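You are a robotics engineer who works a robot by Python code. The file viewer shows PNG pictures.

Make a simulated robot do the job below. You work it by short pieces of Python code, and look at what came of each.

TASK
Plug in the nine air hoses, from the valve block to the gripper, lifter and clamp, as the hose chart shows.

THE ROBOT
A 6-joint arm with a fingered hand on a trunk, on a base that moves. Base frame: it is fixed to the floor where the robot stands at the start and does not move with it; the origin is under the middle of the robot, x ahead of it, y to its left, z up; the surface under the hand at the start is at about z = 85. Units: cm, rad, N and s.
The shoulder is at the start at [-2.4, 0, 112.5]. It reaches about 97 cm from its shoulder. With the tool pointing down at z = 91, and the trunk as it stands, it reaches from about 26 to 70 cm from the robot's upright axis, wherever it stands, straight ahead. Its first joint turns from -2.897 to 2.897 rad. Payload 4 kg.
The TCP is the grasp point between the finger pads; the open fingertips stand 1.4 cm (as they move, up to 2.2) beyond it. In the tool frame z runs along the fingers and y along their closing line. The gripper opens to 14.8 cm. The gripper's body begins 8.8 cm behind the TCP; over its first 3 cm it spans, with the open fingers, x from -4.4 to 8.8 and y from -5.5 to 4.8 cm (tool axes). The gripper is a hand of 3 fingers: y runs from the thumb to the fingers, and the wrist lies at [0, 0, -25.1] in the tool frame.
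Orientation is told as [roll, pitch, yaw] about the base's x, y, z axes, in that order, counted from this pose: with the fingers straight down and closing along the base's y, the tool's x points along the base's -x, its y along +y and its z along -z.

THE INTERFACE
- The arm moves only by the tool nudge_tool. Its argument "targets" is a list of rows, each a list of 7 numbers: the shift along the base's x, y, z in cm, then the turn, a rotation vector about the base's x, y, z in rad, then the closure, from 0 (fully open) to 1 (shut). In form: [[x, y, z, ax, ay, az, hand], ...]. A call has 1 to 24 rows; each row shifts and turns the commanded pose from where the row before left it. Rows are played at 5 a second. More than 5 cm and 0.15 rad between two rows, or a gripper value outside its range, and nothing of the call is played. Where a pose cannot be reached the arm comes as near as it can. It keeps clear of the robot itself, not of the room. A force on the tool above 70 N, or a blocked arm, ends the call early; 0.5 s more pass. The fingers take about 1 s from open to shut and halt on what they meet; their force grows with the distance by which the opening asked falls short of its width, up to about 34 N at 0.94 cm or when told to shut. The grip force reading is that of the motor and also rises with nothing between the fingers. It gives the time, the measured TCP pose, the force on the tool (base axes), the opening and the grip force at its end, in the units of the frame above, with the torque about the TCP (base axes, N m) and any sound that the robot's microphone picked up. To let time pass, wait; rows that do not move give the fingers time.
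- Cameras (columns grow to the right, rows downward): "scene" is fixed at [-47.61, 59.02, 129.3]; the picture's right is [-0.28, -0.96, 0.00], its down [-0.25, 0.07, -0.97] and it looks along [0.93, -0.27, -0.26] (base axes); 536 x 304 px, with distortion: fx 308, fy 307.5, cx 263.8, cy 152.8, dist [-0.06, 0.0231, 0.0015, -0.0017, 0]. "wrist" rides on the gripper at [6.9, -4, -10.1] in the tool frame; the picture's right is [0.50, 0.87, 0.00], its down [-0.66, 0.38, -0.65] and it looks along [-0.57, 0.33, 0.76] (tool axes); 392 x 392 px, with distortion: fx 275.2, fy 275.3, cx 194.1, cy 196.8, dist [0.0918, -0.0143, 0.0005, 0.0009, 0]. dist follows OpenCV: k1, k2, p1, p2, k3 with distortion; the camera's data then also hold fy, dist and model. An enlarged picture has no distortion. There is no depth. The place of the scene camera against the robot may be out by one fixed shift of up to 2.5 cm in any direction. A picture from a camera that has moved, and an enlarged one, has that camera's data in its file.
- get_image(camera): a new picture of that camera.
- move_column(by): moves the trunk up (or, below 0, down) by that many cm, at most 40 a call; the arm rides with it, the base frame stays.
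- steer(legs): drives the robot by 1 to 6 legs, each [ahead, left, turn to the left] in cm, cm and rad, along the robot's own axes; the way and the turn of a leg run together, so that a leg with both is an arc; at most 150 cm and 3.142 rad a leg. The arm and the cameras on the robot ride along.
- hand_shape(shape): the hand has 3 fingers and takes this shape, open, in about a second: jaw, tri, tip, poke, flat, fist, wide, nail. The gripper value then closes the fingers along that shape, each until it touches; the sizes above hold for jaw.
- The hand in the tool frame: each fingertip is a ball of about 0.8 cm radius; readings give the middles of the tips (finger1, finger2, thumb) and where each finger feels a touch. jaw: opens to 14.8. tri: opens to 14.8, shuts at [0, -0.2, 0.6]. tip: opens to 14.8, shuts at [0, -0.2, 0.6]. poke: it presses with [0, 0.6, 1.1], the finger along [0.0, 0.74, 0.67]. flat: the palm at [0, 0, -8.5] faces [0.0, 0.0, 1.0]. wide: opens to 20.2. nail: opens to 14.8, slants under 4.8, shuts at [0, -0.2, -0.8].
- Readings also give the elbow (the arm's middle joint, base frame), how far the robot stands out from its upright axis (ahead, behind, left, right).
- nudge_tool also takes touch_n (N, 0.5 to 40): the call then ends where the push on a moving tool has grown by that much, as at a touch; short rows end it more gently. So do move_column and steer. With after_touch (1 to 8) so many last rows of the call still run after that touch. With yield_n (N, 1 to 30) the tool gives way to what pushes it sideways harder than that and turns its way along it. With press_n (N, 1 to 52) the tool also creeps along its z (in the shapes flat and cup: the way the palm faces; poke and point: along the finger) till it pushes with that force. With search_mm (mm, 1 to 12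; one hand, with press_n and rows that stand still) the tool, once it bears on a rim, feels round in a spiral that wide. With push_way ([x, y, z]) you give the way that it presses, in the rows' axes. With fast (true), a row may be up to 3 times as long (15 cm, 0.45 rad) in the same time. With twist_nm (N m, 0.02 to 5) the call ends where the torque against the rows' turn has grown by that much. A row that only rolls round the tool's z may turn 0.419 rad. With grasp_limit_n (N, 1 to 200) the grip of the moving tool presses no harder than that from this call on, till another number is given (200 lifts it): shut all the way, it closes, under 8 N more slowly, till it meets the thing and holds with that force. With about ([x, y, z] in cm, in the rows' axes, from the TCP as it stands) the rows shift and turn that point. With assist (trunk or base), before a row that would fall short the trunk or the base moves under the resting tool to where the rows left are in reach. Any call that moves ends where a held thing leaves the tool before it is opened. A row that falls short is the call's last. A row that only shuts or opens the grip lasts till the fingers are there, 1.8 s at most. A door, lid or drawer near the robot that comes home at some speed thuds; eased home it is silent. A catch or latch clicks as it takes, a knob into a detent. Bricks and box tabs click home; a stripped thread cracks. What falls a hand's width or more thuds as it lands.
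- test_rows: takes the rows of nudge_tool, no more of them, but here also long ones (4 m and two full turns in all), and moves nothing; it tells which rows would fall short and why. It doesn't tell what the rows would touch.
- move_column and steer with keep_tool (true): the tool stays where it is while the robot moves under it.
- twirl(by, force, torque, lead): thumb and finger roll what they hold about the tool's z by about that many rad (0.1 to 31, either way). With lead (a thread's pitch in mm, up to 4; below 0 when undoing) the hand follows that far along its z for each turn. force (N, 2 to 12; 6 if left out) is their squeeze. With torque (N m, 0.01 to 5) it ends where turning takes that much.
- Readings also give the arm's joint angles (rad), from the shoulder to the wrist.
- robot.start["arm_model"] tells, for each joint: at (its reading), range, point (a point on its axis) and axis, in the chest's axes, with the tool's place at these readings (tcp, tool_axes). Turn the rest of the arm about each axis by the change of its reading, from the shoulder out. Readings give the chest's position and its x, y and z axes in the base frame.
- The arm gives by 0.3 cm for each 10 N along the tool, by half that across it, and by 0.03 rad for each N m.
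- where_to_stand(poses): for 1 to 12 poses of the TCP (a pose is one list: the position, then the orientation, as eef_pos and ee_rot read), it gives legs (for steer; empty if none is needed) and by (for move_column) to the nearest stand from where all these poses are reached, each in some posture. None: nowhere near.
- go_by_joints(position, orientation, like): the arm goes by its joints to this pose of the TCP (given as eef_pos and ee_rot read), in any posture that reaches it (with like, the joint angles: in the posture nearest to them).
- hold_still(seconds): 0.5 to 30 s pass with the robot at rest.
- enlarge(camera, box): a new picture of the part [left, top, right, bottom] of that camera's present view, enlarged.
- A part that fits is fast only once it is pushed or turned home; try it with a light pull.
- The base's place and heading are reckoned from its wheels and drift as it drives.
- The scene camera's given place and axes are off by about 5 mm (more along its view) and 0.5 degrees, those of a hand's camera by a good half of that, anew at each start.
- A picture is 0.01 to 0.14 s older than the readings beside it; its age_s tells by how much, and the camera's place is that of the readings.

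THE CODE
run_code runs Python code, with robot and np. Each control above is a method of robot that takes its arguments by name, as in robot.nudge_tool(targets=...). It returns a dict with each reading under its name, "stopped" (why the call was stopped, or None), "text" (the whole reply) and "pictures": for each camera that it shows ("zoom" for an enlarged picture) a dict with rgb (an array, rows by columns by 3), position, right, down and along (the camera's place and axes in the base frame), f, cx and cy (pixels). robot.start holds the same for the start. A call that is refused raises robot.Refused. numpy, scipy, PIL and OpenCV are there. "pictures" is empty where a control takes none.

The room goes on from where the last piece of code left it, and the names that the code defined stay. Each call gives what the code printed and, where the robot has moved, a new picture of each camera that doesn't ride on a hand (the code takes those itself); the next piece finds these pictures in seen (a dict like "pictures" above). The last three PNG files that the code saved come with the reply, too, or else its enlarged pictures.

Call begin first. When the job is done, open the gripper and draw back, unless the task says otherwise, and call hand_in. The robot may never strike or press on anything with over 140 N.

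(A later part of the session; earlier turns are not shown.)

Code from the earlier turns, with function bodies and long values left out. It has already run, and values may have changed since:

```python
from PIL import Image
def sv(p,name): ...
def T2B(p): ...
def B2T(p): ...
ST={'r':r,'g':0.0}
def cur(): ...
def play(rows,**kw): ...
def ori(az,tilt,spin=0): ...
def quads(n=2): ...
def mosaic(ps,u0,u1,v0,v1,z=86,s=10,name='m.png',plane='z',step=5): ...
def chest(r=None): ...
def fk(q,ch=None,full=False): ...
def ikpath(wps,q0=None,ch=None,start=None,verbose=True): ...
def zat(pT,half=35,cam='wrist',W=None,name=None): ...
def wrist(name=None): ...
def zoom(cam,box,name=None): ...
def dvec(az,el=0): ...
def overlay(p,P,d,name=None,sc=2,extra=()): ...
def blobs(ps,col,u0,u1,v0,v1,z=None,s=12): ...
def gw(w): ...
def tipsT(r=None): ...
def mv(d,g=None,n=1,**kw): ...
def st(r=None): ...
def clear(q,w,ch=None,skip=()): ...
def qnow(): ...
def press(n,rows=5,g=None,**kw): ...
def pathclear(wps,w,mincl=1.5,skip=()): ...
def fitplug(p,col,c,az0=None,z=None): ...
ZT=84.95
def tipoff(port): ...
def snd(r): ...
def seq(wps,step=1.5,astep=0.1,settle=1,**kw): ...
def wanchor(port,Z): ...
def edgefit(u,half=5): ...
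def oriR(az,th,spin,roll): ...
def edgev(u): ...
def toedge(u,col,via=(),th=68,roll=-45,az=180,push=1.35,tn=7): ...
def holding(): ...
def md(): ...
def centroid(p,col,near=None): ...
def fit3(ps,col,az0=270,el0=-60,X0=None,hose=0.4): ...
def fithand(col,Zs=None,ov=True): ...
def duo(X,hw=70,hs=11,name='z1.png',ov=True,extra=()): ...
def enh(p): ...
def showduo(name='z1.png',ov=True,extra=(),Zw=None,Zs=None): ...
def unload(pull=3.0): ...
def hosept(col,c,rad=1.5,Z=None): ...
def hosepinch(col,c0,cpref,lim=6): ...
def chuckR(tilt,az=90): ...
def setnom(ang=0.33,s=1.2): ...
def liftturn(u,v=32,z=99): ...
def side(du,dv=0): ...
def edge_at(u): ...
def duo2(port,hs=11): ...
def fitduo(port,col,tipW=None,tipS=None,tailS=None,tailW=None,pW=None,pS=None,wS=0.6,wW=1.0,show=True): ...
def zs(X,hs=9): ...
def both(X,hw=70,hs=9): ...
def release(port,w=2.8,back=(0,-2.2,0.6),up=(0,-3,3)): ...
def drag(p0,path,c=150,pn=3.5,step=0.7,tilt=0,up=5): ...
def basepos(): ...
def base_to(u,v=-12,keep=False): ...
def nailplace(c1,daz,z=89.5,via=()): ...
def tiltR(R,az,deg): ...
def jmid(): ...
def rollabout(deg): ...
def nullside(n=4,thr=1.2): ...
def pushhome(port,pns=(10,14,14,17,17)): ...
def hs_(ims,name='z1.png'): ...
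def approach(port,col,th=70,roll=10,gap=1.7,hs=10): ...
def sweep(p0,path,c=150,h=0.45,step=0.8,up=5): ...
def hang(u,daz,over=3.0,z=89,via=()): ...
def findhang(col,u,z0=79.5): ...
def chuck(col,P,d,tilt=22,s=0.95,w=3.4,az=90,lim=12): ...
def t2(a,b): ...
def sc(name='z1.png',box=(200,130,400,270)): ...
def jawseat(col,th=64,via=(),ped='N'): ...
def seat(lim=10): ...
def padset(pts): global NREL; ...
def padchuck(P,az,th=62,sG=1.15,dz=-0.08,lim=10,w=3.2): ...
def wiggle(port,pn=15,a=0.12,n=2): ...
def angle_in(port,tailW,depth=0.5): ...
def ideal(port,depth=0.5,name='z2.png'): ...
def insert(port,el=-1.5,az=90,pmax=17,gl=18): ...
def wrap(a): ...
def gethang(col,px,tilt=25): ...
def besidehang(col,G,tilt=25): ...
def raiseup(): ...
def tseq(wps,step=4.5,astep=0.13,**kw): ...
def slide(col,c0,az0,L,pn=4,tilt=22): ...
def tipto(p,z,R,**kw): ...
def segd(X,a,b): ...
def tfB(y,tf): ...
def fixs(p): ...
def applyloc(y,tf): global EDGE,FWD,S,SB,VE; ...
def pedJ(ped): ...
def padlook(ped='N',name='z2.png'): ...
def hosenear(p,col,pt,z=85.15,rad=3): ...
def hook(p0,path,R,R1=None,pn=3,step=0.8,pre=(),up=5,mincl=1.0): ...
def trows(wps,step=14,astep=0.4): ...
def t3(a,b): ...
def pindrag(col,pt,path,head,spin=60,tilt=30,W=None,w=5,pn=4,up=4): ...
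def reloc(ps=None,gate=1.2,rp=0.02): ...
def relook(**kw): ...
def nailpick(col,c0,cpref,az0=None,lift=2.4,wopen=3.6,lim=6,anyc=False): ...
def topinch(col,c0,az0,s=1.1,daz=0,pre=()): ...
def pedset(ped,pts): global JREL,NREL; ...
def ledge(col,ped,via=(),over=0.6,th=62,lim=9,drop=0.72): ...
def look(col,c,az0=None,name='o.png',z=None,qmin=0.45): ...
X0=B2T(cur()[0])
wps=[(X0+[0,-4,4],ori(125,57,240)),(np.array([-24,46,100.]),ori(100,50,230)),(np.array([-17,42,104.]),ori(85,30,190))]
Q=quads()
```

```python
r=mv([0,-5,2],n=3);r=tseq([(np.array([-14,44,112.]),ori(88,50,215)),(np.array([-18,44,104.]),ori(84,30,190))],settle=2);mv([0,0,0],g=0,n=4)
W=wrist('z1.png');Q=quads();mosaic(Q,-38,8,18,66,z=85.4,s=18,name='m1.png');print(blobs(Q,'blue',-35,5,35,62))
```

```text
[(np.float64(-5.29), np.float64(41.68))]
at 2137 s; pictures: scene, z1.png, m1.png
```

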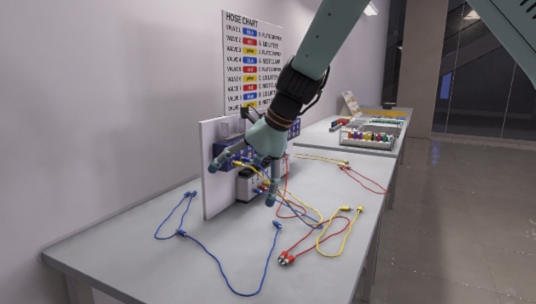

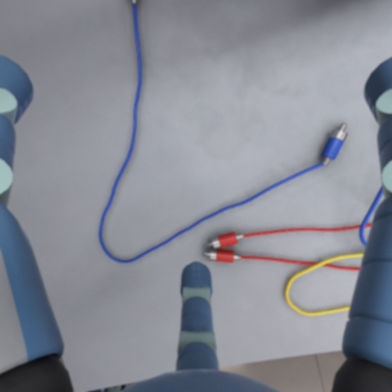

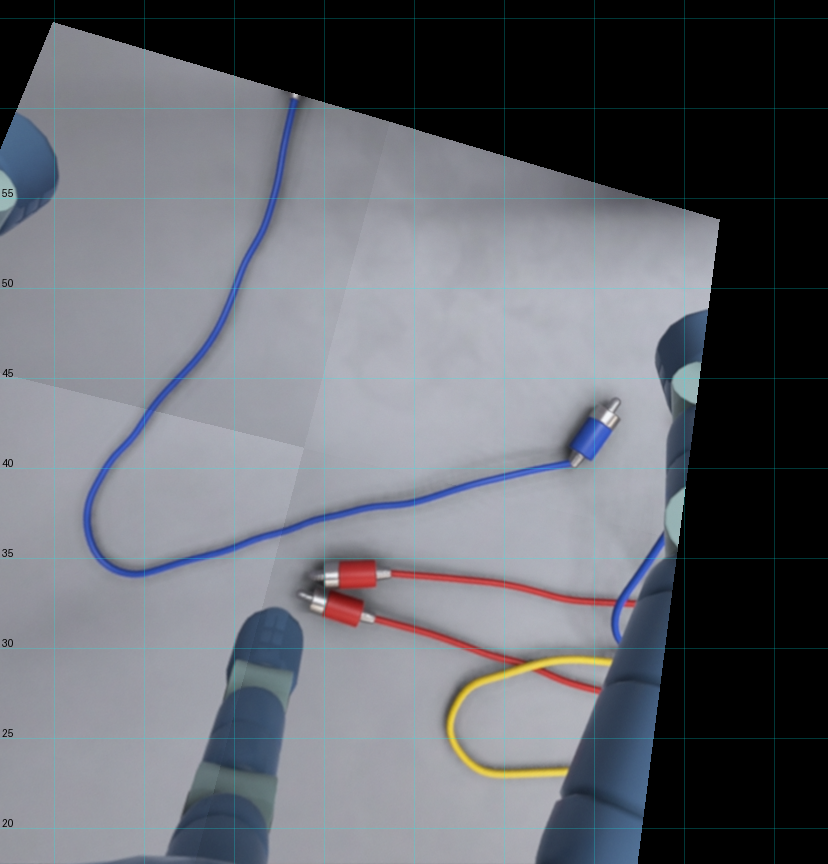

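```python
r=tseq([(np.array([-23,57,98.]),ori(82,55,235))],settle=2);mv([0,0,0],g=gw(8),n=3);W=wrist();Z=zat([-21.3,62.5,85.6],70,W=W);mosaic([W,Z],-30,-12,52,70,z=85.5,s=36,name='m1.png',step=2)
P,az=look('blue',(-21.3,62.5),80,name='z1.png',z=85.68)
```

```text
plug blue [-21.45  61.21  85.68] az 77.4 q 0.68
at 2141 s; pictures: scene, m1.png, z1.png
```

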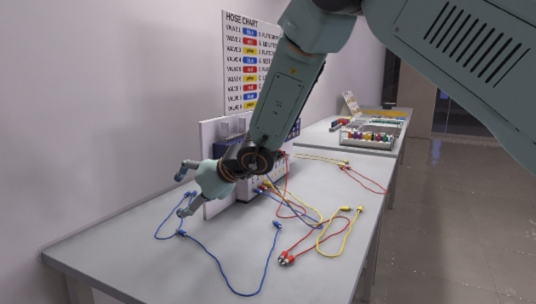

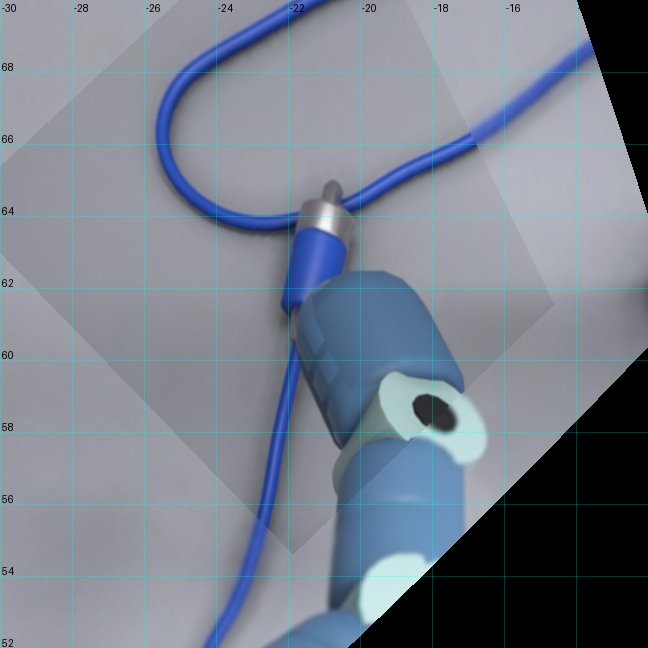

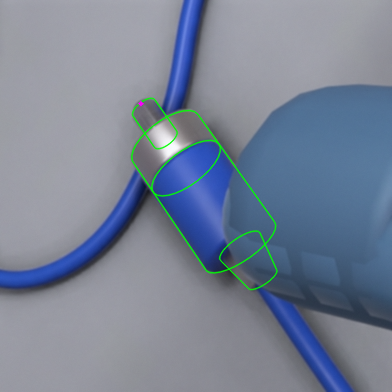

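```python
topinch('blue',(P+dvec(az))[:2],az,s=0.9)
```

```text
(array([0.49, 1.06, 0.  , 1.44, 2.61, 0.46, 0.37]), np.float64(0.25352045750086605), np.float64(5.342847591029691e-06), np.float64(0.4437988317051864))
plug blue [-21.56  61.2   85.65] az 77.5 q 0.97
STOPPED stopped in row 6: the force on the tool changed by as much as was asked; the commanded pose now lies on the row's line, as far along as the tool got
touch z [85.97 85.96 88.76] [[2.33, 1.81, 1.03], [-2.32, 1.83, 1.12], None]
tips z [85.84 85.81 87.97] [[1.82, 1.49, 1.08], [-1.91, 1.53, 1.0], None]
T [-21.26  62.25  86.46] F [ 0.14 -0.56  3.58] w 1.69 ff 3.3 tips [[1.41, 0.54, 0.54], [-1.38, 0.49, 0.48], [0.06, -1.31, 0.49]] touch [[0.93, 0.68, 0.69], [-0.89, 0.53, 0.63], None] | None []
tips z [85.72 85.78 87.29] s 1.2445898833605438
T [-21.29  62.28  87.45] F [ 0.14 -0.01 -0.5 ] w 1.69 ff 3.8 tips [[1.25, 0.65, 0.56], [-1.41, 0.59, 0.48], [0.06, -1.31, 0.49]] touch [[0.71, 0.57, 0.54], [-0.78, 0.7, 0.6], None] | None []
tips z [86.61 86.68]
at 2159 s; pictures: scene, z1.png
```

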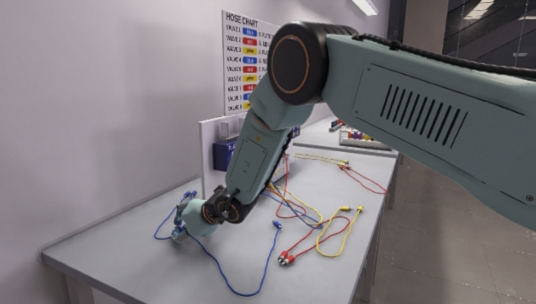

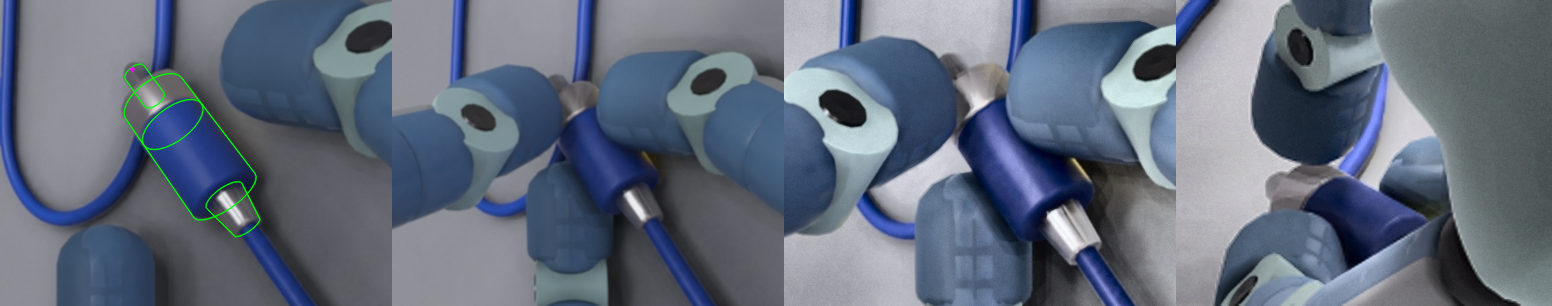

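```python
r=mv([0,-1,2],n=3);r=mv([0,0,0],n=8);st()
if holding():
    ledge('blue','G',via=[(np.array([-21,57,98.]),ori(80,58,240)),(np.array([-19,52,108.]),ori(85,60,240)),(np.array([-12,50,115.5]),ori(89,62,240))])
```

```text
T [-21.09  61.16  89.34] F [-0.13  0.06 -0.15] w 1.69 ff 2.9 tips [[1.25, 0.65, 0.56], [-1.41, 0.59, 0.48], [0.06, -1.31, 0.49]] touch [[0.76, 0.57, 0.53], [-0.8, 0.69, 0.56], None] | None []
T [ -4.88  58.25 115.86] F [ 0.09  0.2  -0.12] w 1.69 ff 3.1 tips [[1.25, 0.65, 0.56], [-1.41, 0.59, 0.48], [0.06, -1.31, 0.49]] touch [[0.74, 0.6, 0.62], [-0.83, 0.7, 0.61], None] | None []
STOPPED stopped in row 3: the held thing left the tool; the commanded pose is now the measured one
STOPPED stopped in row 3: the held thing left the tool; the commanded pose is now the measured one
down [-0.02  0.07  0.78] Fz 2.5 [[1.27, 0.42, 0.5], [-1.5, 0.55, 0.52], [0.06, -1.31, 0.49]] [[0.72, 0.6, 0.53], [-0.75, 0.65, 0.57], None]
open [[ 1.72 -0.1   0.55]
 [-1.28 -0.12  0.48]
 [ 0.22  1.17  2.76]] [None, None, [0.14, -1.03, 0.78]] [-0.37 -0.22  0.09]
T [ -4.25  58.22 114.96] F [ 0.12  0.04 -0.03] w 1.56 ff 3.4 tips [[1.32, 0.71, 0.57], [-1.24, 0.71, 0.61], [0.05, -1.64, 0.55]] touch [[0.88, 0.56, 0.45], [-0.75, 0.73, 0.34], [-0.06, -0.98, 0.66]] | None []
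T [ -4.36  57.71 115.75] F [-1.22 -0.11 -0.2 ] w 1.5 ff 8.8 tips [[1.32, 0.71, 0.57], [-1.04, 0.65, 0.54], [0.01, -1.49, 0.53]] touch [[0.86, 0.47, 0.4], [-0.71, 0.56, 0.41], [-0.02, -1.02, 0.51]] | None []
at 2182 s; pictures: scene, z2.png
```

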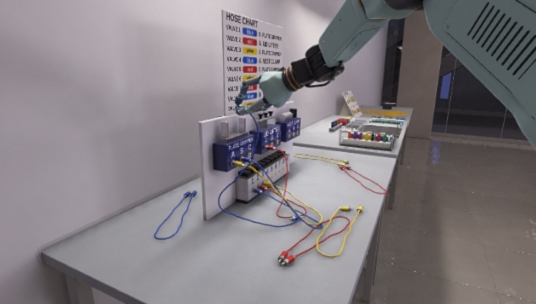

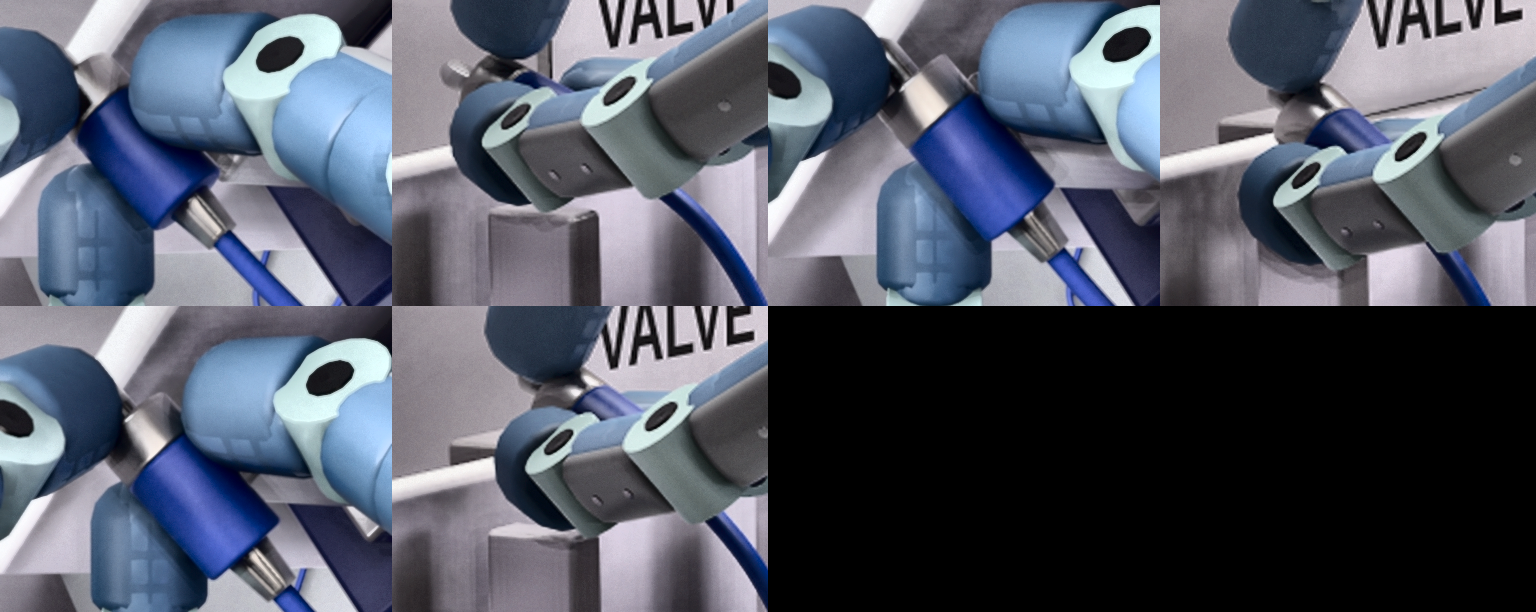

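```python
st();X=B2T(cur()[0]);Zw=zat(X,66);Zs=zs(X,9);ST['Zw'],ST['Zs']=Zw,Zs
P,d,qs=fit3([Zw],'blue',az0=90,el0=30,X0=tipsT()[:2].mean(0)+[0,-0.4,0.2]);print((tipsT()-P)@d,np.linalg.norm(np.cross(tipsT()-P,d),axis=1))
Image.fromarray(np.hstack([overlay(enh(Zw),P,d,sc=2)[:612],overlay(enh(Zs),P,d,sc=2)[:,144:928]])).save('z2.png')
```

```text
T [ -4.44  53.24 117.89] F [-0.23 -1.12  0.2 ] w 1.51 ff 8.7 tips [[1.32, 0.71, 0.57], [-1.16, 0.74, 0.48], [0.01, -1.49, 0.53]] touch [[0.84, 0.46, 0.49], [-0.63, 0.57, 0.4], [0.06, -1.03, 0.5]] | None []
fit3 [ -4.3   51.55 116.84] az 85 el 28 [np.float32(0.95)]
[1.8  1.52 3.5 ] [1.29 1.59 0.65]
at 2182 s; pictures: z2.png
```

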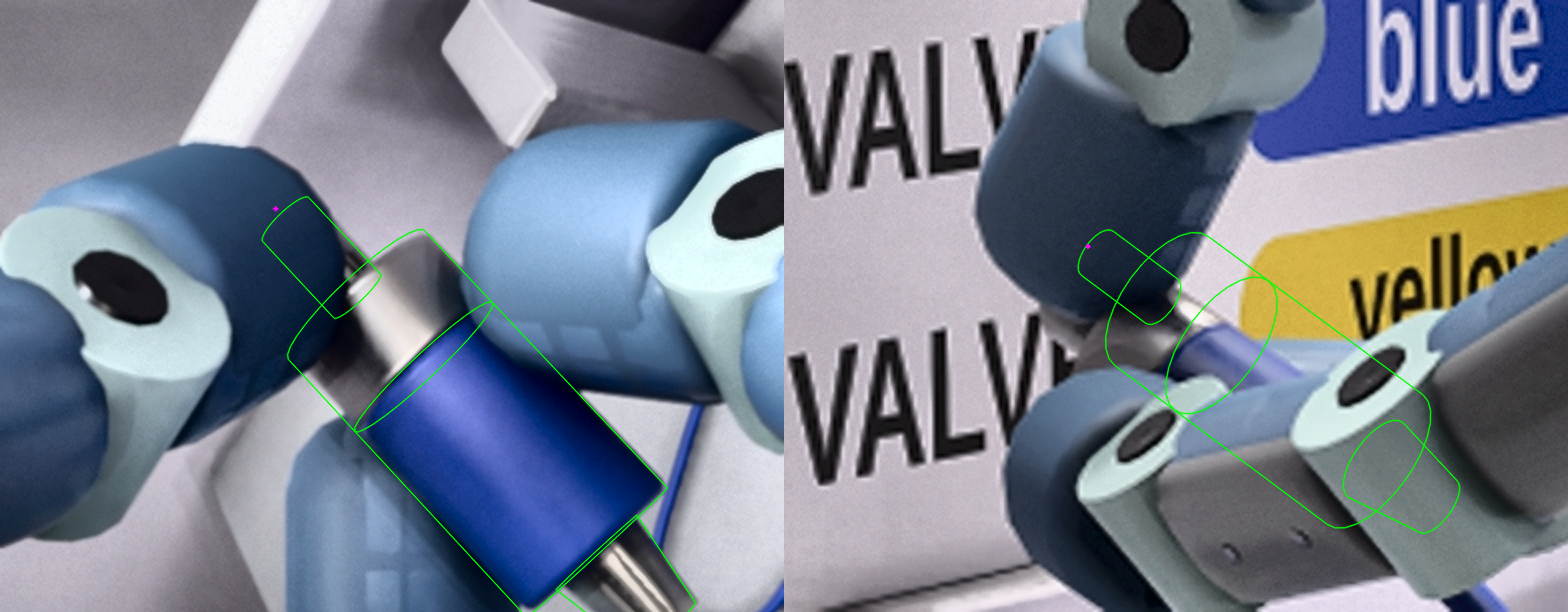

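```python
R=ori(88,50,240)
wps=[(np.array([-13,49,116.]),ori(89,60,240)),(np.array([-21,50,106.]),R),(np.array([-24,54,90.]),R)];print(pathclear(wps,1.5));r=tseq(wps,step=3,astep=0.1);st()
r=mv([0,0,-4],n=16,touch_n=2.5);r=press(3,rows=5);st();print(tipsT())
r=mv([0,0,0.1],g=gw(2.4),n=4);r=mv([0,0,0],g=gw(4.6),n=4);r=mv([0,-0.3,2.2],n=3);r=mv([0,0,0],n=4)
hs_([zoom('wrist',[60,60,330,330])['rgb'],sc(None,(150,170,330,290))['rgb']])
```

```text
(3.53, 'G', 'tip')
T [-24.09  53.94  90.04] F [-0.01 -0.14  1.3 ] w 1.54 ff 8.7 tips [[1.33, 0.64, 0.5], [-1.16, 0.74, 0.48], [-0.01, -1.36, 0.5]] touch [[0.83, 0.65, 0.41], [-0.59, 0.73, 0.42], [-0.04, -0.87, 0.45]] | None []
STOPPED stopped in row 15: the force on the tool changed by as much as was asked; the commanded pose now lies on the row's line, as far along as the tool got
T [-23.9   54.06  86.84] F [0.09 0.22 0.22] w 1.48 ff 8.7 tips [[1.12, 0.68, 0.48], [-1.2, 0.68, 0.65], [-0.01, -1.36, 0.5]] touch [[0.7, 0.59, 0.36], [-0.83, 0.8, 0.52], [0.02, -0.93, 0.5]] | None []
[[-22.79  53.95  86.01]
 [-25.1   54.17  85.9 ]
 [-23.87  55.31  87.56]]
at 2197 s; pictures: scene, z1.png
```

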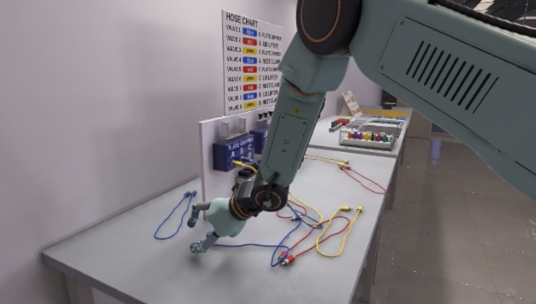

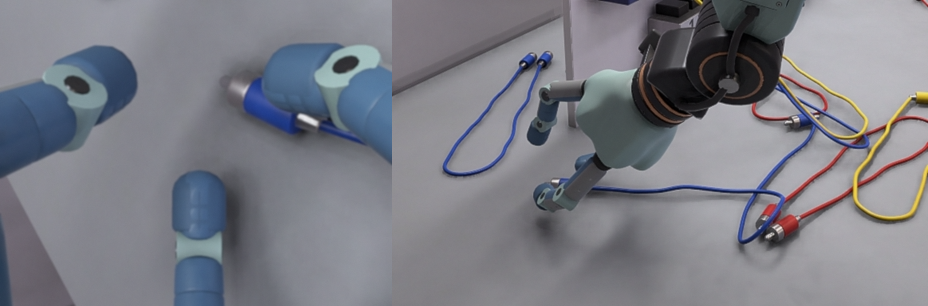

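```python
r=tseq([(np.array([-21,49,94.]),ori(108,52,240))],settle=2);mv([0,0,0],g=gw(8),n=3)
W=wrist('z2.png');bl=blobs([W],'blue',-35,-10,42,62);print(bl);Q=quads();mosaic(Q,-38,4,22,66,z=85.4,s=18,name='m1.png')
```

```text
[(np.float64(-22.94), np.float64(54.0))]
at 2199 s; pictures: scene, z2.png, m1.png
```

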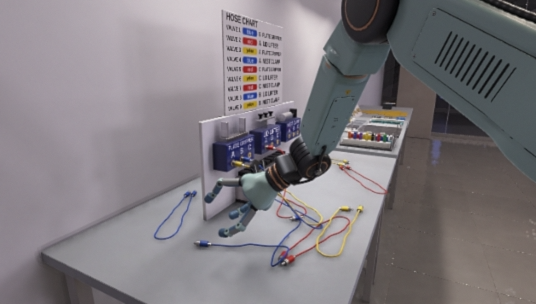

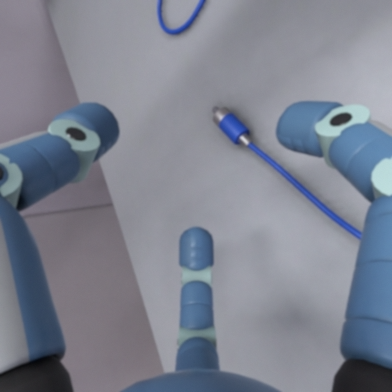

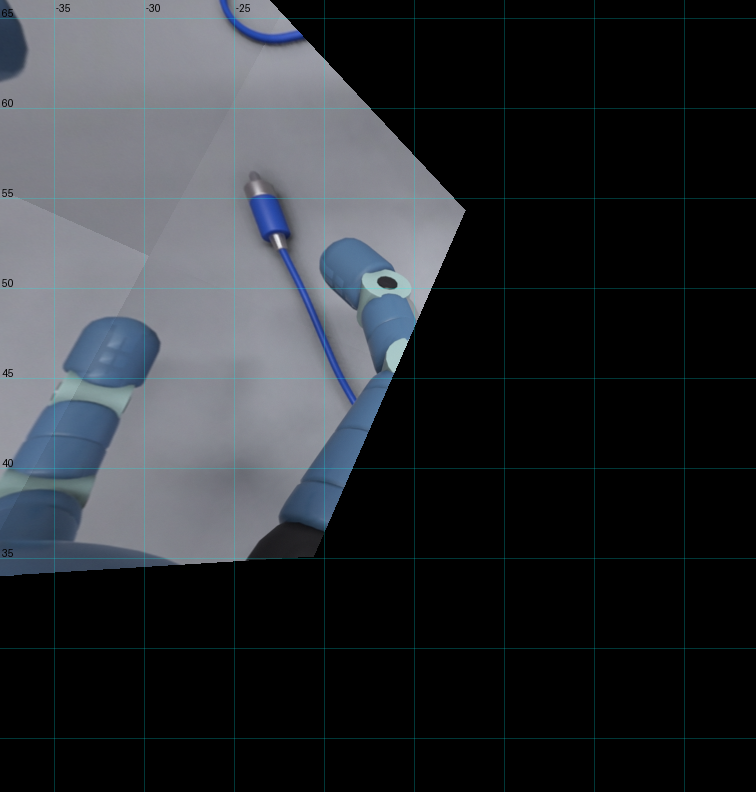

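```python
import inspect
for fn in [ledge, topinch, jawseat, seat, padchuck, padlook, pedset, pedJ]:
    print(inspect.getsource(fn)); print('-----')
print(st())
```

```text
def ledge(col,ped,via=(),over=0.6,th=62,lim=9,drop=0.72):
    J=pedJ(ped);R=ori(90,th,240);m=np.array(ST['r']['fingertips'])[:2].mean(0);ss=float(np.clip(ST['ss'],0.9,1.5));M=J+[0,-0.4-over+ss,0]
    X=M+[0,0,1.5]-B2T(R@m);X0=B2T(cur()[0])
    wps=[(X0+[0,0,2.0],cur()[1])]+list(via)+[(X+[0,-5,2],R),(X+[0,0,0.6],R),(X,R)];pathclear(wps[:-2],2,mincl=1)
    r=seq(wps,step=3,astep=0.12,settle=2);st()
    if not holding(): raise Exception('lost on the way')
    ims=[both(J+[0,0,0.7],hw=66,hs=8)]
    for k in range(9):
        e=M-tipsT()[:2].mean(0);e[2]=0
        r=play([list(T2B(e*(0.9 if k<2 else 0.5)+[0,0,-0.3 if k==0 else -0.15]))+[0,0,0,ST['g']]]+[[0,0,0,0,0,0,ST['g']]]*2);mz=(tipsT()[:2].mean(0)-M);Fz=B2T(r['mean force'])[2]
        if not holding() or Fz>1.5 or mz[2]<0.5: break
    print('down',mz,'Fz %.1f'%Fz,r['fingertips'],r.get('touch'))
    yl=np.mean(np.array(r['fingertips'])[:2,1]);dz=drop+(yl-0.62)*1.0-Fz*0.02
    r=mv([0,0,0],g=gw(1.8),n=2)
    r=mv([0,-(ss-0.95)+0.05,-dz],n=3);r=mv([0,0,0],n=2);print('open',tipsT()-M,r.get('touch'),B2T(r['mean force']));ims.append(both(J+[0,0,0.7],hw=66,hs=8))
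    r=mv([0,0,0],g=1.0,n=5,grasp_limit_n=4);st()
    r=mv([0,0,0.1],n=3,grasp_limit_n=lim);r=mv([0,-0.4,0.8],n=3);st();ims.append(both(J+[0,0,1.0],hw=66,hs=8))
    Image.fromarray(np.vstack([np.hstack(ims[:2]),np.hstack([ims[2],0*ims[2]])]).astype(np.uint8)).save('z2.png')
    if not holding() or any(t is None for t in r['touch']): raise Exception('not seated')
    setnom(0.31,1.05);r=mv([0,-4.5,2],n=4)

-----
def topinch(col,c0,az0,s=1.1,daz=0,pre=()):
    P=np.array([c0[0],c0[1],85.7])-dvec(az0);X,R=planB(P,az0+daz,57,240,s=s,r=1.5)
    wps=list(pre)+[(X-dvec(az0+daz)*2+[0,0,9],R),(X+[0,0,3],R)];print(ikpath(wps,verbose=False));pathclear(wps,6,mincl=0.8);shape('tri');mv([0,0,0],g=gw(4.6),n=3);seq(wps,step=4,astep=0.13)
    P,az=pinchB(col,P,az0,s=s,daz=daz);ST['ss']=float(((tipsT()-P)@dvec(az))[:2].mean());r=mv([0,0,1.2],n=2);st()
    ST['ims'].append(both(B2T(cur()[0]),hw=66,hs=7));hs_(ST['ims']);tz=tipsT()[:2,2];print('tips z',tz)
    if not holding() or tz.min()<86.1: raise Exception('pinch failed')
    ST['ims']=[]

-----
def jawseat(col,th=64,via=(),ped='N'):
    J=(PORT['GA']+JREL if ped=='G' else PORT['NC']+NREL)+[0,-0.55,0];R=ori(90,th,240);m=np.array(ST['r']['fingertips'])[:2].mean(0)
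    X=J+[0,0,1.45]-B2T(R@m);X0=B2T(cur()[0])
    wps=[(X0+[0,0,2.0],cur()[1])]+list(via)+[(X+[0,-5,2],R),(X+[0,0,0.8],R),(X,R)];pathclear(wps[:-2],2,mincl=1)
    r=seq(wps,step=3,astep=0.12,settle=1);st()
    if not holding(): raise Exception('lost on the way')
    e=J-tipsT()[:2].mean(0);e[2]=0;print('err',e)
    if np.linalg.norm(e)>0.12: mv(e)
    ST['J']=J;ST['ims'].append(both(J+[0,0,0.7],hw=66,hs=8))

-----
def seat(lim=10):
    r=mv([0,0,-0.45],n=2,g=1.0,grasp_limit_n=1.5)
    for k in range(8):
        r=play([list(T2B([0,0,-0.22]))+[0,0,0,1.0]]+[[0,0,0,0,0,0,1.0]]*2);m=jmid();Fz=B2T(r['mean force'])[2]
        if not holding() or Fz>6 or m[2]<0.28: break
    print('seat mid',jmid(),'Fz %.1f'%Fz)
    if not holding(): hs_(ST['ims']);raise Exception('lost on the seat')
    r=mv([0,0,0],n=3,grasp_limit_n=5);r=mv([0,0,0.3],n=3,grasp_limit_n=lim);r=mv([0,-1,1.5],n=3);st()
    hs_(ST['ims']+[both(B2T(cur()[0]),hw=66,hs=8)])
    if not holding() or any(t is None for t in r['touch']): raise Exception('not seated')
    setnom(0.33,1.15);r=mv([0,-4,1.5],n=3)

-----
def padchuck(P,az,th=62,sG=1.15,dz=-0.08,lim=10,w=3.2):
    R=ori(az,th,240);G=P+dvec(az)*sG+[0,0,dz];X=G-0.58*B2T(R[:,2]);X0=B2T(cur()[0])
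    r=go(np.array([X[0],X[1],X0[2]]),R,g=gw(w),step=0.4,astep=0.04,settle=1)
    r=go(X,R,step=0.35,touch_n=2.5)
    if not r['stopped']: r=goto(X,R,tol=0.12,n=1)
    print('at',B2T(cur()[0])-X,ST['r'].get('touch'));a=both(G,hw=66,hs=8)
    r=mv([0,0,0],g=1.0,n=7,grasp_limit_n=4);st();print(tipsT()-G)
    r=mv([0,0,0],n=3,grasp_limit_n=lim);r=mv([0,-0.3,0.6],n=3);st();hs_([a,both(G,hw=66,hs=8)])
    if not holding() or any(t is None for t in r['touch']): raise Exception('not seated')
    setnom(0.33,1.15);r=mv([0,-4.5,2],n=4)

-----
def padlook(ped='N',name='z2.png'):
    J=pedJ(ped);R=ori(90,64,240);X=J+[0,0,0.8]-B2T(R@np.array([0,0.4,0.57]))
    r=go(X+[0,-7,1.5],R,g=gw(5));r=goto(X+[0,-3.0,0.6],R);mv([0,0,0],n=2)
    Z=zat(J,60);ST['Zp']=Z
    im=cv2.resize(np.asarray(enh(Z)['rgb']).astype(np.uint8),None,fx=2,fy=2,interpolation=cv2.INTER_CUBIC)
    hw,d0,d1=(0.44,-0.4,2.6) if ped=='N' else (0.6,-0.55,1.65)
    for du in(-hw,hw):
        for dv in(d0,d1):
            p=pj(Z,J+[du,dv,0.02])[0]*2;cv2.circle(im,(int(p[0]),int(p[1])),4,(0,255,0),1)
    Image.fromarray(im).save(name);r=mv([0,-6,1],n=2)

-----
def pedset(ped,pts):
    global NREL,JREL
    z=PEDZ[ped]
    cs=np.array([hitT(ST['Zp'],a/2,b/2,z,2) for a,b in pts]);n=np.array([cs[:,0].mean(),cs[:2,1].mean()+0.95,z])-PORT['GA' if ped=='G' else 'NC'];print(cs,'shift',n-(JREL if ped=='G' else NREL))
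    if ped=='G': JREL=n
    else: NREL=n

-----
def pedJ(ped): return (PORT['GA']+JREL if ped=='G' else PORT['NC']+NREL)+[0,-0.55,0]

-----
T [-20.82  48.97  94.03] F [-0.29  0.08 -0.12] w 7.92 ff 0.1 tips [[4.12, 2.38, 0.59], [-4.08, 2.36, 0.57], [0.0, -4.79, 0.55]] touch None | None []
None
at 2199 s; pictures: none, as the robot has not moved
```

```python
def ledge2(col,ped,via=(),over=0.2,th=62):
    J=pedJ(ped);R=ori(90,th,240);m=np.array(ST['r']['fingertips'])[:2].mean(0);ss=float(np.clip(ST['ss'],0.5,1.5));M=J+[0,-0.4-over+ss,0]
    X=M+[0,0,1.5]-B2T(R@m);X0=B2T(cur()[0]);ST['M']=M;ST['J']=J
    wps=[(X0+[0,0,2.0],cur()[1])]+list(via)+[(X+[0,-5,2],R),(X+[0,0,0.6],R),(X,R)];pathclear(wps[:-2],2,mincl=1)
    r=seq(wps,step=3,astep=0.12,settle=2);st()
    if not holding(): raise Exception('lost on the way')
    e=M-tipsT()[:2].mean(0);e[2]=0
    if np.linalg.norm(e)>0.08: mv(e);mv([0,0,0],n=1)
    print('tips-M',tipsT()-M);ST['ims']=[both(J+[0,0,0.9],hw=66,hs=7)];hs_(ST['ims'],'z2.png')
P,az=look('blue',(-23.3,55),112,name=None,z=85.68);hs_([ST['ov'],wrist()['rgb']],'z1.png');print(ST['r']['joint angles'])
```

```text
plug blue [-22.44  52.76  85.68] az 111.8 q 0.96
[0.775, 0.894, 0.0, 1.621, 1.566, 0.803, 0.773]
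at 2199 s; pictures: z1.png
```

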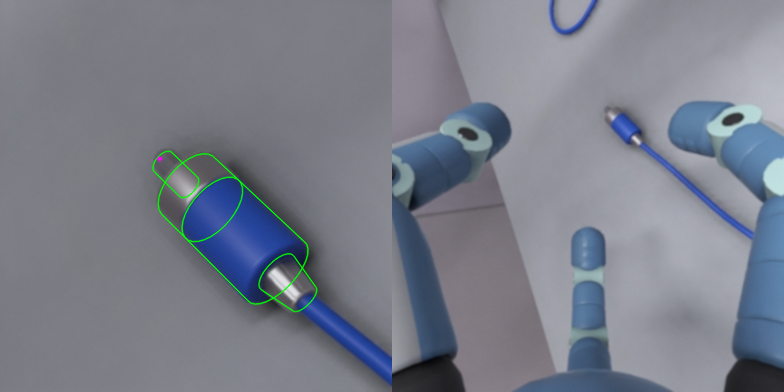

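```python
c=(P+dvec(az))[:2]
topinch('blue',c,az,s=0.5);print(ST['ss'])
```

```text
(array([0.73, 1.06, 0.  , 1.46, 1.64, 0.87, 0.7 ]), np.float64(0.9779629027098771), np.float64(1.954388340773425e-06), np.float64(0.8471020123057447))
plug blue [-22.27  52.84  85.65] az 112.1 q 0.94
STOPPED stopped in row 6: the force on the tool changed by as much as was asked; the commanded pose now lies on the row's line, as far along as the tool got
touch z [86.05 85.85 88.87] None
tips z [85.86 85.85 88.25] [[1.74, 1.56, 1.22], [-1.81, 1.56, 1.16], None]
T [-22.06  53.14  86.92] F [-0.03  0.08  0.08] w 1.8 ff 3.3 tips [[1.41, 0.66, 0.49], [-1.45, 0.62, 0.53], [-0.02, -1.52, 0.52]] touch [[0.65, 0.8, 0.62], [-0.82, 0.69, 0.59], None] | None []
tips z [86.1  86.11 87.91] s 0.2741285900466136
T [-22.17  53.3   88.13] F [-0.46  0.39 -0.4 ] w 1.8 ff 3.3 tips [[1.41, 0.66, 0.49], [-1.45, 0.62, 0.53], [-0.02, -1.52, 0.52]] touch [[0.65, 0.67, 0.55], [-0.76, 0.73, 0.62], None] | None []
tips z [87.31 87.32]
0.2741285900466136
at 2218 s; pictures: scene, z1.png
```

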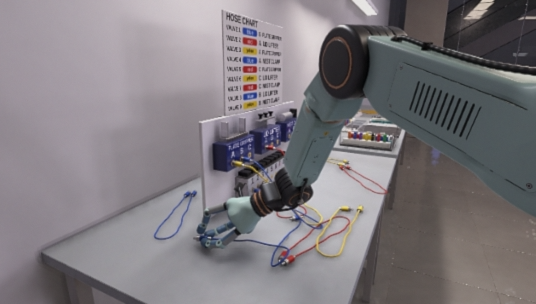

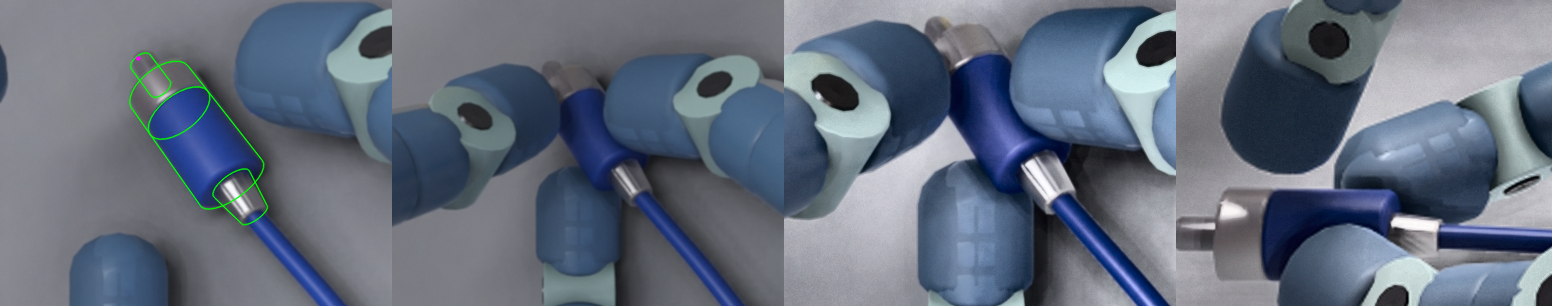

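```python
ST['ss']=0.5
R0=cur()[1]
via=[(np.array([-21.5,52.5,98.]),ori(108,58,240)),(np.array([-19,52,108.]),ori(102,60,240)),(np.array([-12,50,115.5]),ori(95,62,240))]
ledge2('blue','G',via=via,over=0.1)
```

```text
Traceback (most recent call last):
  File "code266", line 4, in <module>
    ledge2('blue','G',via=via,over=0.1)
    ~~~~~~^^^^^^^^^^^^^^^^^^^^^^^^^^^^^
  File "code264", line 4, in ledge2
    wps=[(X0+[0,0,2.0],cur()[1])]+list(via)+[(X+[0,-5,2],R),(X+[0,0,0.6],R),(X,R)];pathclear(wps[:-2],2,mincl=1)
                                                                                   ~~~~~~~~~^^^^^^^^^^^^^^^^^^^^
  File "code45", line 11, in pathclear
    if worst[0]<mincl or mm<0.03 or me>0.01: raise Exception('path: %s margin %.2f err %.3f q %s'%(worst,mm,me,q))
                                             ^^^^^^^^^^^^^^^^^^^^^^^^^^^^^^^^^^^^^^^^^^^^^^^^^^^^^^^^^^^^^^^^^^^^^
Exception: path: (1.29, 'G', 'wrist') margin 0.20 err 0.143 q [0.9  0.76 0.   1.2  1.34 0.8  1.43]
at 2218 s; pictures: none, as the robot has not moved
```

```python
J=pedJ('G');R=ori(90,62,240);m=np.array(ST['r']['fingertips'])[:2].mean(0);M=J+[0,-0.4-0.1+0.5,0];X=M+[0,0,1.5]-B2T(R@m);X0=B2T(cur()[0]);print(X,chest()[0],basepos())
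wps=[(X0+[0,0,2.0],cur()[1])]+list(via)+[(X+[0,-5,2],R),(X+[0,0,0.6],R),(X,R)]
print(ikpath(wps))
```

```text
[ -4.45  57.97 115.77] [-47.85  24.12 117.31] [-52.3  -9.2]
  q [ 0.53  1.32  0.    0.48  0.2   1.47 -0.77] margin 0.35 err 0.141 minq6 0.92 elbow [-34.05  23.24 120.64] wrist [-17.25  53.06 114.48]
  q [ 0.75  2.18  0.   -1.15  0.86  1.43  2.29] margin -1.18 err 0.141 minq6 0.92 elbow [-33.17  10.33  91.43] wrist [-14.93  32.28 111.28]
  q [ 0.78  2.03  0.   -1.19  0.83  1.49  2.47] margin -1.23 err 0.141 minq6 0.92 elbow [-30.31  12.32  95.67] wrist [-14.48  30.77 120.54]
  q [ 0.88  1.88  0.   -1.11  0.83  1.49  2.54] margin -1.23 err 0.141 minq6 0.92 elbow [-26.15  12.18 100.78] wrist [-10.07  27.95 127.27]
  q [ 0.9   1.71  0.   -0.78  0.8   1.35  2.46] margin -1.23 err 0.141 minq6 0.92 elbow [-23.98  13.17 106.85] wrist [ -4.45  30.84 129.54]
  q [ 0.84  1.64  0.   -0.58  0.79  1.22  2.4 ] margin -1.23 err 0.141 minq6 0.92 elbow [-25.07  15.31 109.12] wrist [ -4.45  35.84 128.14]
  q [ 0.84  1.65  0.   -0.59  0.79  1.22  2.4 ] margin -1.23 err 0.141 minq6 0.92 elbow [-25.14  15.23 108.67] wrist [ -4.45  35.84 127.54]
(array([ 0.84,  1.65,  0.  , -0.59,  0.79,  1.22,  2.4 ]), np.float64(-1.229008735131857), np.float64(0.14064052190548118), np.float64(0.9170547342170013))
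at 2218 s; pictures: none, as the robot has not moved
```

```python
import types
R0=np.diag([-1.,1.,-1.])
used=set()
def names(co):
    s=set(co.co_names)
    for c_ in co.co_consts:
        if isinstance(c_,types.CodeType): s|=names(c_)
    return s
for k,v in list(globals().items()):
    if isinstance(v,types.FunctionType) and v.__globals__ is globals(): used|=names(v.__code__)
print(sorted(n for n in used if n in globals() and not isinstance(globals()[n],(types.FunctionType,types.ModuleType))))
print(B2T(cur()[1][:,2]),B2T(ori(112,57,240)[:,2]))
ledge2('blue','G',via=via,over=0.1)
```

```text
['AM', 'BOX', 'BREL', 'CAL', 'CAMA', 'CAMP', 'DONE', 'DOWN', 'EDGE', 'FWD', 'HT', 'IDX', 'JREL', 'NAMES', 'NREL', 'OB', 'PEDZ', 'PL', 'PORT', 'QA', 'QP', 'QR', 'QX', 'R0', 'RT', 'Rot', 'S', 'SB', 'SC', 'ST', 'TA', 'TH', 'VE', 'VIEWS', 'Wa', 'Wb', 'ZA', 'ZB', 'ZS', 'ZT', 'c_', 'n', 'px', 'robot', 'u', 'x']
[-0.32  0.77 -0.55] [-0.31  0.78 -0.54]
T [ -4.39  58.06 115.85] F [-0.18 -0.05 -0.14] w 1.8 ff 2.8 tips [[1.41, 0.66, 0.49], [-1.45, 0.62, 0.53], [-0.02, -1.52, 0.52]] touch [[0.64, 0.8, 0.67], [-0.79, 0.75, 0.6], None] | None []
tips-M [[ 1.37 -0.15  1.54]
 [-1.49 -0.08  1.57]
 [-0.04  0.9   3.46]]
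at 2226 s; pictures: scene, z2.png
```

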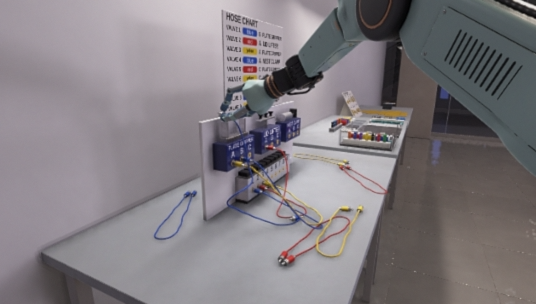

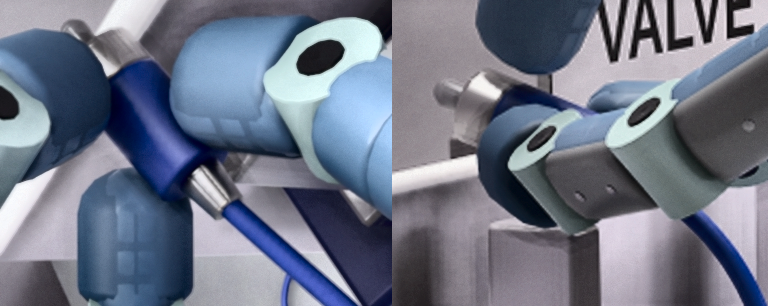

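```python
M=ST['M'];J=ST['J']
for k in range(8):
    e=M+[0,0.1,0]-tipsT()[:2].mean(0);e[2]=0
    r=play([list(T2B(e*0.7+[0,0,-0.15]))+[0,0,0,ST['g']]]+[[0,0,0,0,0,0,ST['g']]]*2);mz=(tipsT()[:2].mean(0)-M);Fz=B2T(r['mean force'])[2];print(mz,'Fz %.1f'%Fz,r['gripper_width'])
    if not holding() or Fz>1.0 or mz[2]<0.75: break
st();hs_([both(J+[0,0,0.9],hw=66,hs=7)],'z2.png')
```

```text
[0.02 0.13 1.26] Fz -0.1 1.82
[0.05 0.05 1.16] Fz 0.1 1.82
[-0.    0.08  1.02] Fz -0.1 1.82
[0.05 0.02 0.91] Fz 0.1 1.82
[-0.08  0.18  0.68] Fz 1.4 1.79
T [ -4.53  58.1  114.89] F [ 0.5  -0.09  1.41] w 1.79 ff 3.1 tips [[1.42, 0.51, 0.52], [-1.45, 0.62, 0.53], [-0.02, -1.52, 0.52]] touch [[0.68, 0.67, 0.46], [-0.72, 0.57, 0.48], None] | None []
at 2231 s; pictures: scene, z2.png
```

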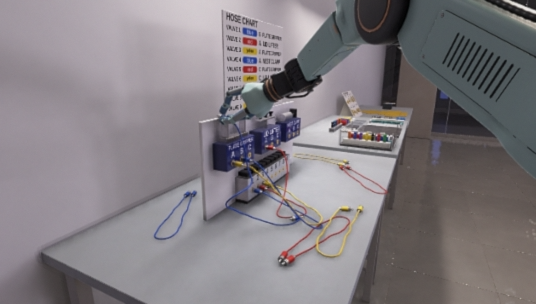

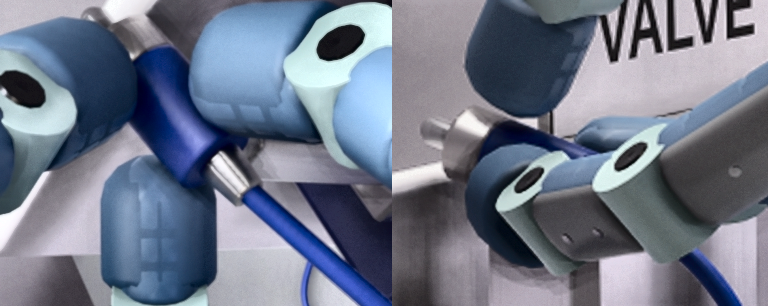

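```python
r=mv([0,0,-0.12],n=2,g=1.0,grasp_limit_n=2.5);r=mv([0,0,0],n=3);st();print(tipsT()-M,B2T(r['mean force']));a=both(J+[0,0,0.9],hw=66,hs=7)
for k in range(5):
    r=play([list(T2B([0,0,-0.18]))+[0,0,0,1.0]]+[[0,0,0,0,0,0,1.0]]*2);mz=(tipsT()[:2].mean(0)-M);Fz=B2T(r['mean force'])[2];print(mz,'Fz %.1f'%Fz,r['gripper_width'],r['fingertips'],[t is not None for t in r['touch']] if r.get('touch') else None)
    if not holding() or Fz>5.5 or mz[2]<0.2: break
Image.fromarray(np.vstack([a,both(J+[0,0,0.9],hw=66,hs=7)]).astype(np.uint8)).save('z2.png')
```

```text
T [ -4.52  58.14 114.93] F [0.05 0.11 1.46] w 1.89 ff 2.3 tips [[1.36, 0.5, 0.43], [-1.38, 0.64, 0.6], [-0.02, -1.52, 0.52]] touch [[0.69, 0.58, 0.5], [-0.73, 0.61, 0.54], None] | None []
[[ 1.31  0.15  0.81]
 [-1.43  0.26  0.62]
 [-0.06  1.18  2.56]] [0.05 0.11 1.46]
[-0.11  0.29  0.53] Fz 2.3 1.89 [[1.36, 0.5, 0.43], [-1.38, 0.64, 0.6], [-0.02, -1.52, 0.52]] [True, True, True]
[-0.04 -0.01  0.19] Fz 1.2 1.88 [[1.43, 0.62, 0.44], [-1.38, 0.64, 0.6], [-0.02, -1.52, 0.52]] [True, True, True]
at 2239 s; pictures: scene, z2.png
```

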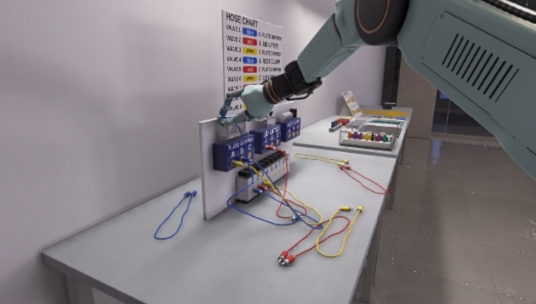

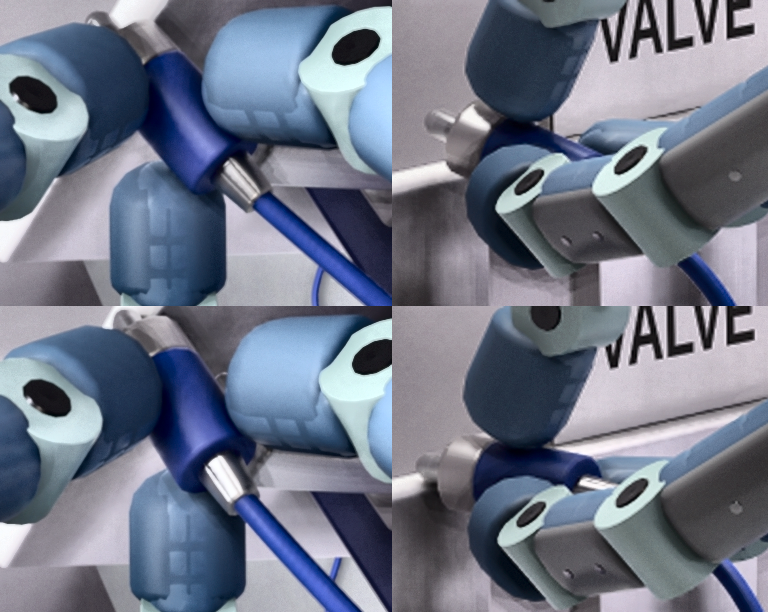

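```python
r=mv([0,0,-0.15],n=2);r=mv([0,0,0],n=2);print(tipsT()-M,B2T(r['mean force']))
r=mv([0,0,0],n=3,grasp_limit_n=5);st();r=mv([0,0,0.15],n=3,grasp_limit_n=9);st();a=both(J+[0,0,0.9],hw=66,hs=7)
r=mv([0,-0.3,0.7],n=3);st();print(tipsT()-M)
Image.fromarray(np.vstack([a,both(J+[0,0,1.3],hw=66,hs=7)]).astype(np.uint8)).save('z2.png')
```

```text
[[ 1.36 -0.09  0.18]
 [-1.45  0.06  0.1 ]
 [-0.08  0.99  2.04]] [-0.02  0.57  1.35]
T [ -4.59  58.07 114.4 ] F [-0.19  0.3   1.11] w 1.79 ff 3.7 tips [[1.32, 0.56, 0.54], [-1.38, 0.64, 0.6], [-0.02, -1.52, 0.52]] touch [[0.66, 0.35, 0.4], [-0.68, 0.38, 0.4], [0.0, -1.01, 0.77]] | None []
T [ -4.59  58.08 114.43] F [0.17 1.19 1.1 ] w 1.7 ff 6.2 tips [[1.38, 0.39, 0.48], [-1.37, 0.41, 0.53], [-0.02, -1.52, 0.52]] touch [[0.74, 0.31, 0.37], [-0.75, 0.3, 0.43], [0.04, -1.01, 0.82]] | None []
T [ -4.59  57.73 115.06] F [-1.07 -0.12  0.5 ] w 1.68 ff 6.2 tips [[1.38, 0.39, 0.48], [-1.37, 0.41, 0.53], [-0.02, -1.47, 0.58]] touch [[0.72, 0.21, 0.45], [-0.86, 0.29, 0.46], [-0.07, -0.79, 0.74]] | None []
[[ 1.26 -0.16  1.02]
 [-1.49 -0.11  0.98]
 [-0.12  0.81  2.62]]
at 2243 s; pictures: scene, z2.png
```

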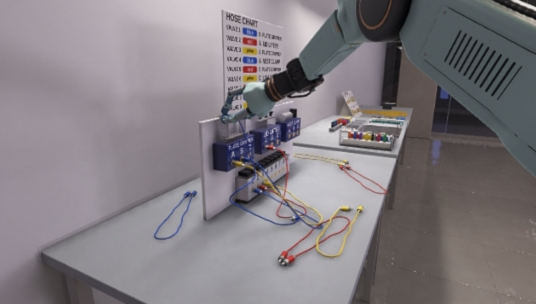

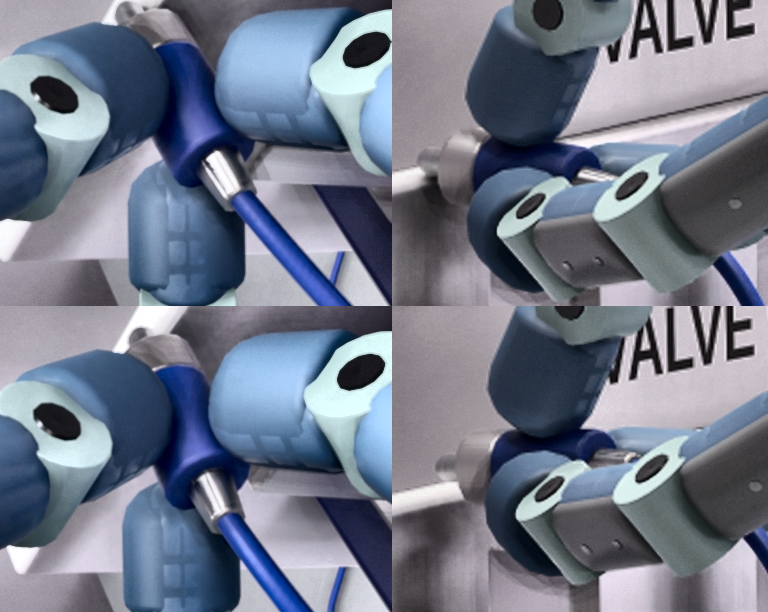

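```python
setnom(0.25,0.95);r=mv([0,-1.0,0.8],n=3);r=mv([0,-5,1.2],n=4);st()
hs_([both(B2T(cur()[0]),hw=66,hs=7)],'z2.png');sc('s.png',[170,90,400,280])
```

```text
T [ -4.48  51.76 117.19] F [-0.15 -0.13 -1.2 ] w 1.66 ff 6.3 tips [[1.38, 0.39, 0.48], [-1.37, 0.41, 0.53], [0.01, -1.3, 0.45]] touch [[0.78, 0.35, 0.4], [-0.78, 0.31, 0.44], [-0.06, -0.77, 0.67]] | None []
at 2246 s; pictures: scene, z2.png, s.png
```

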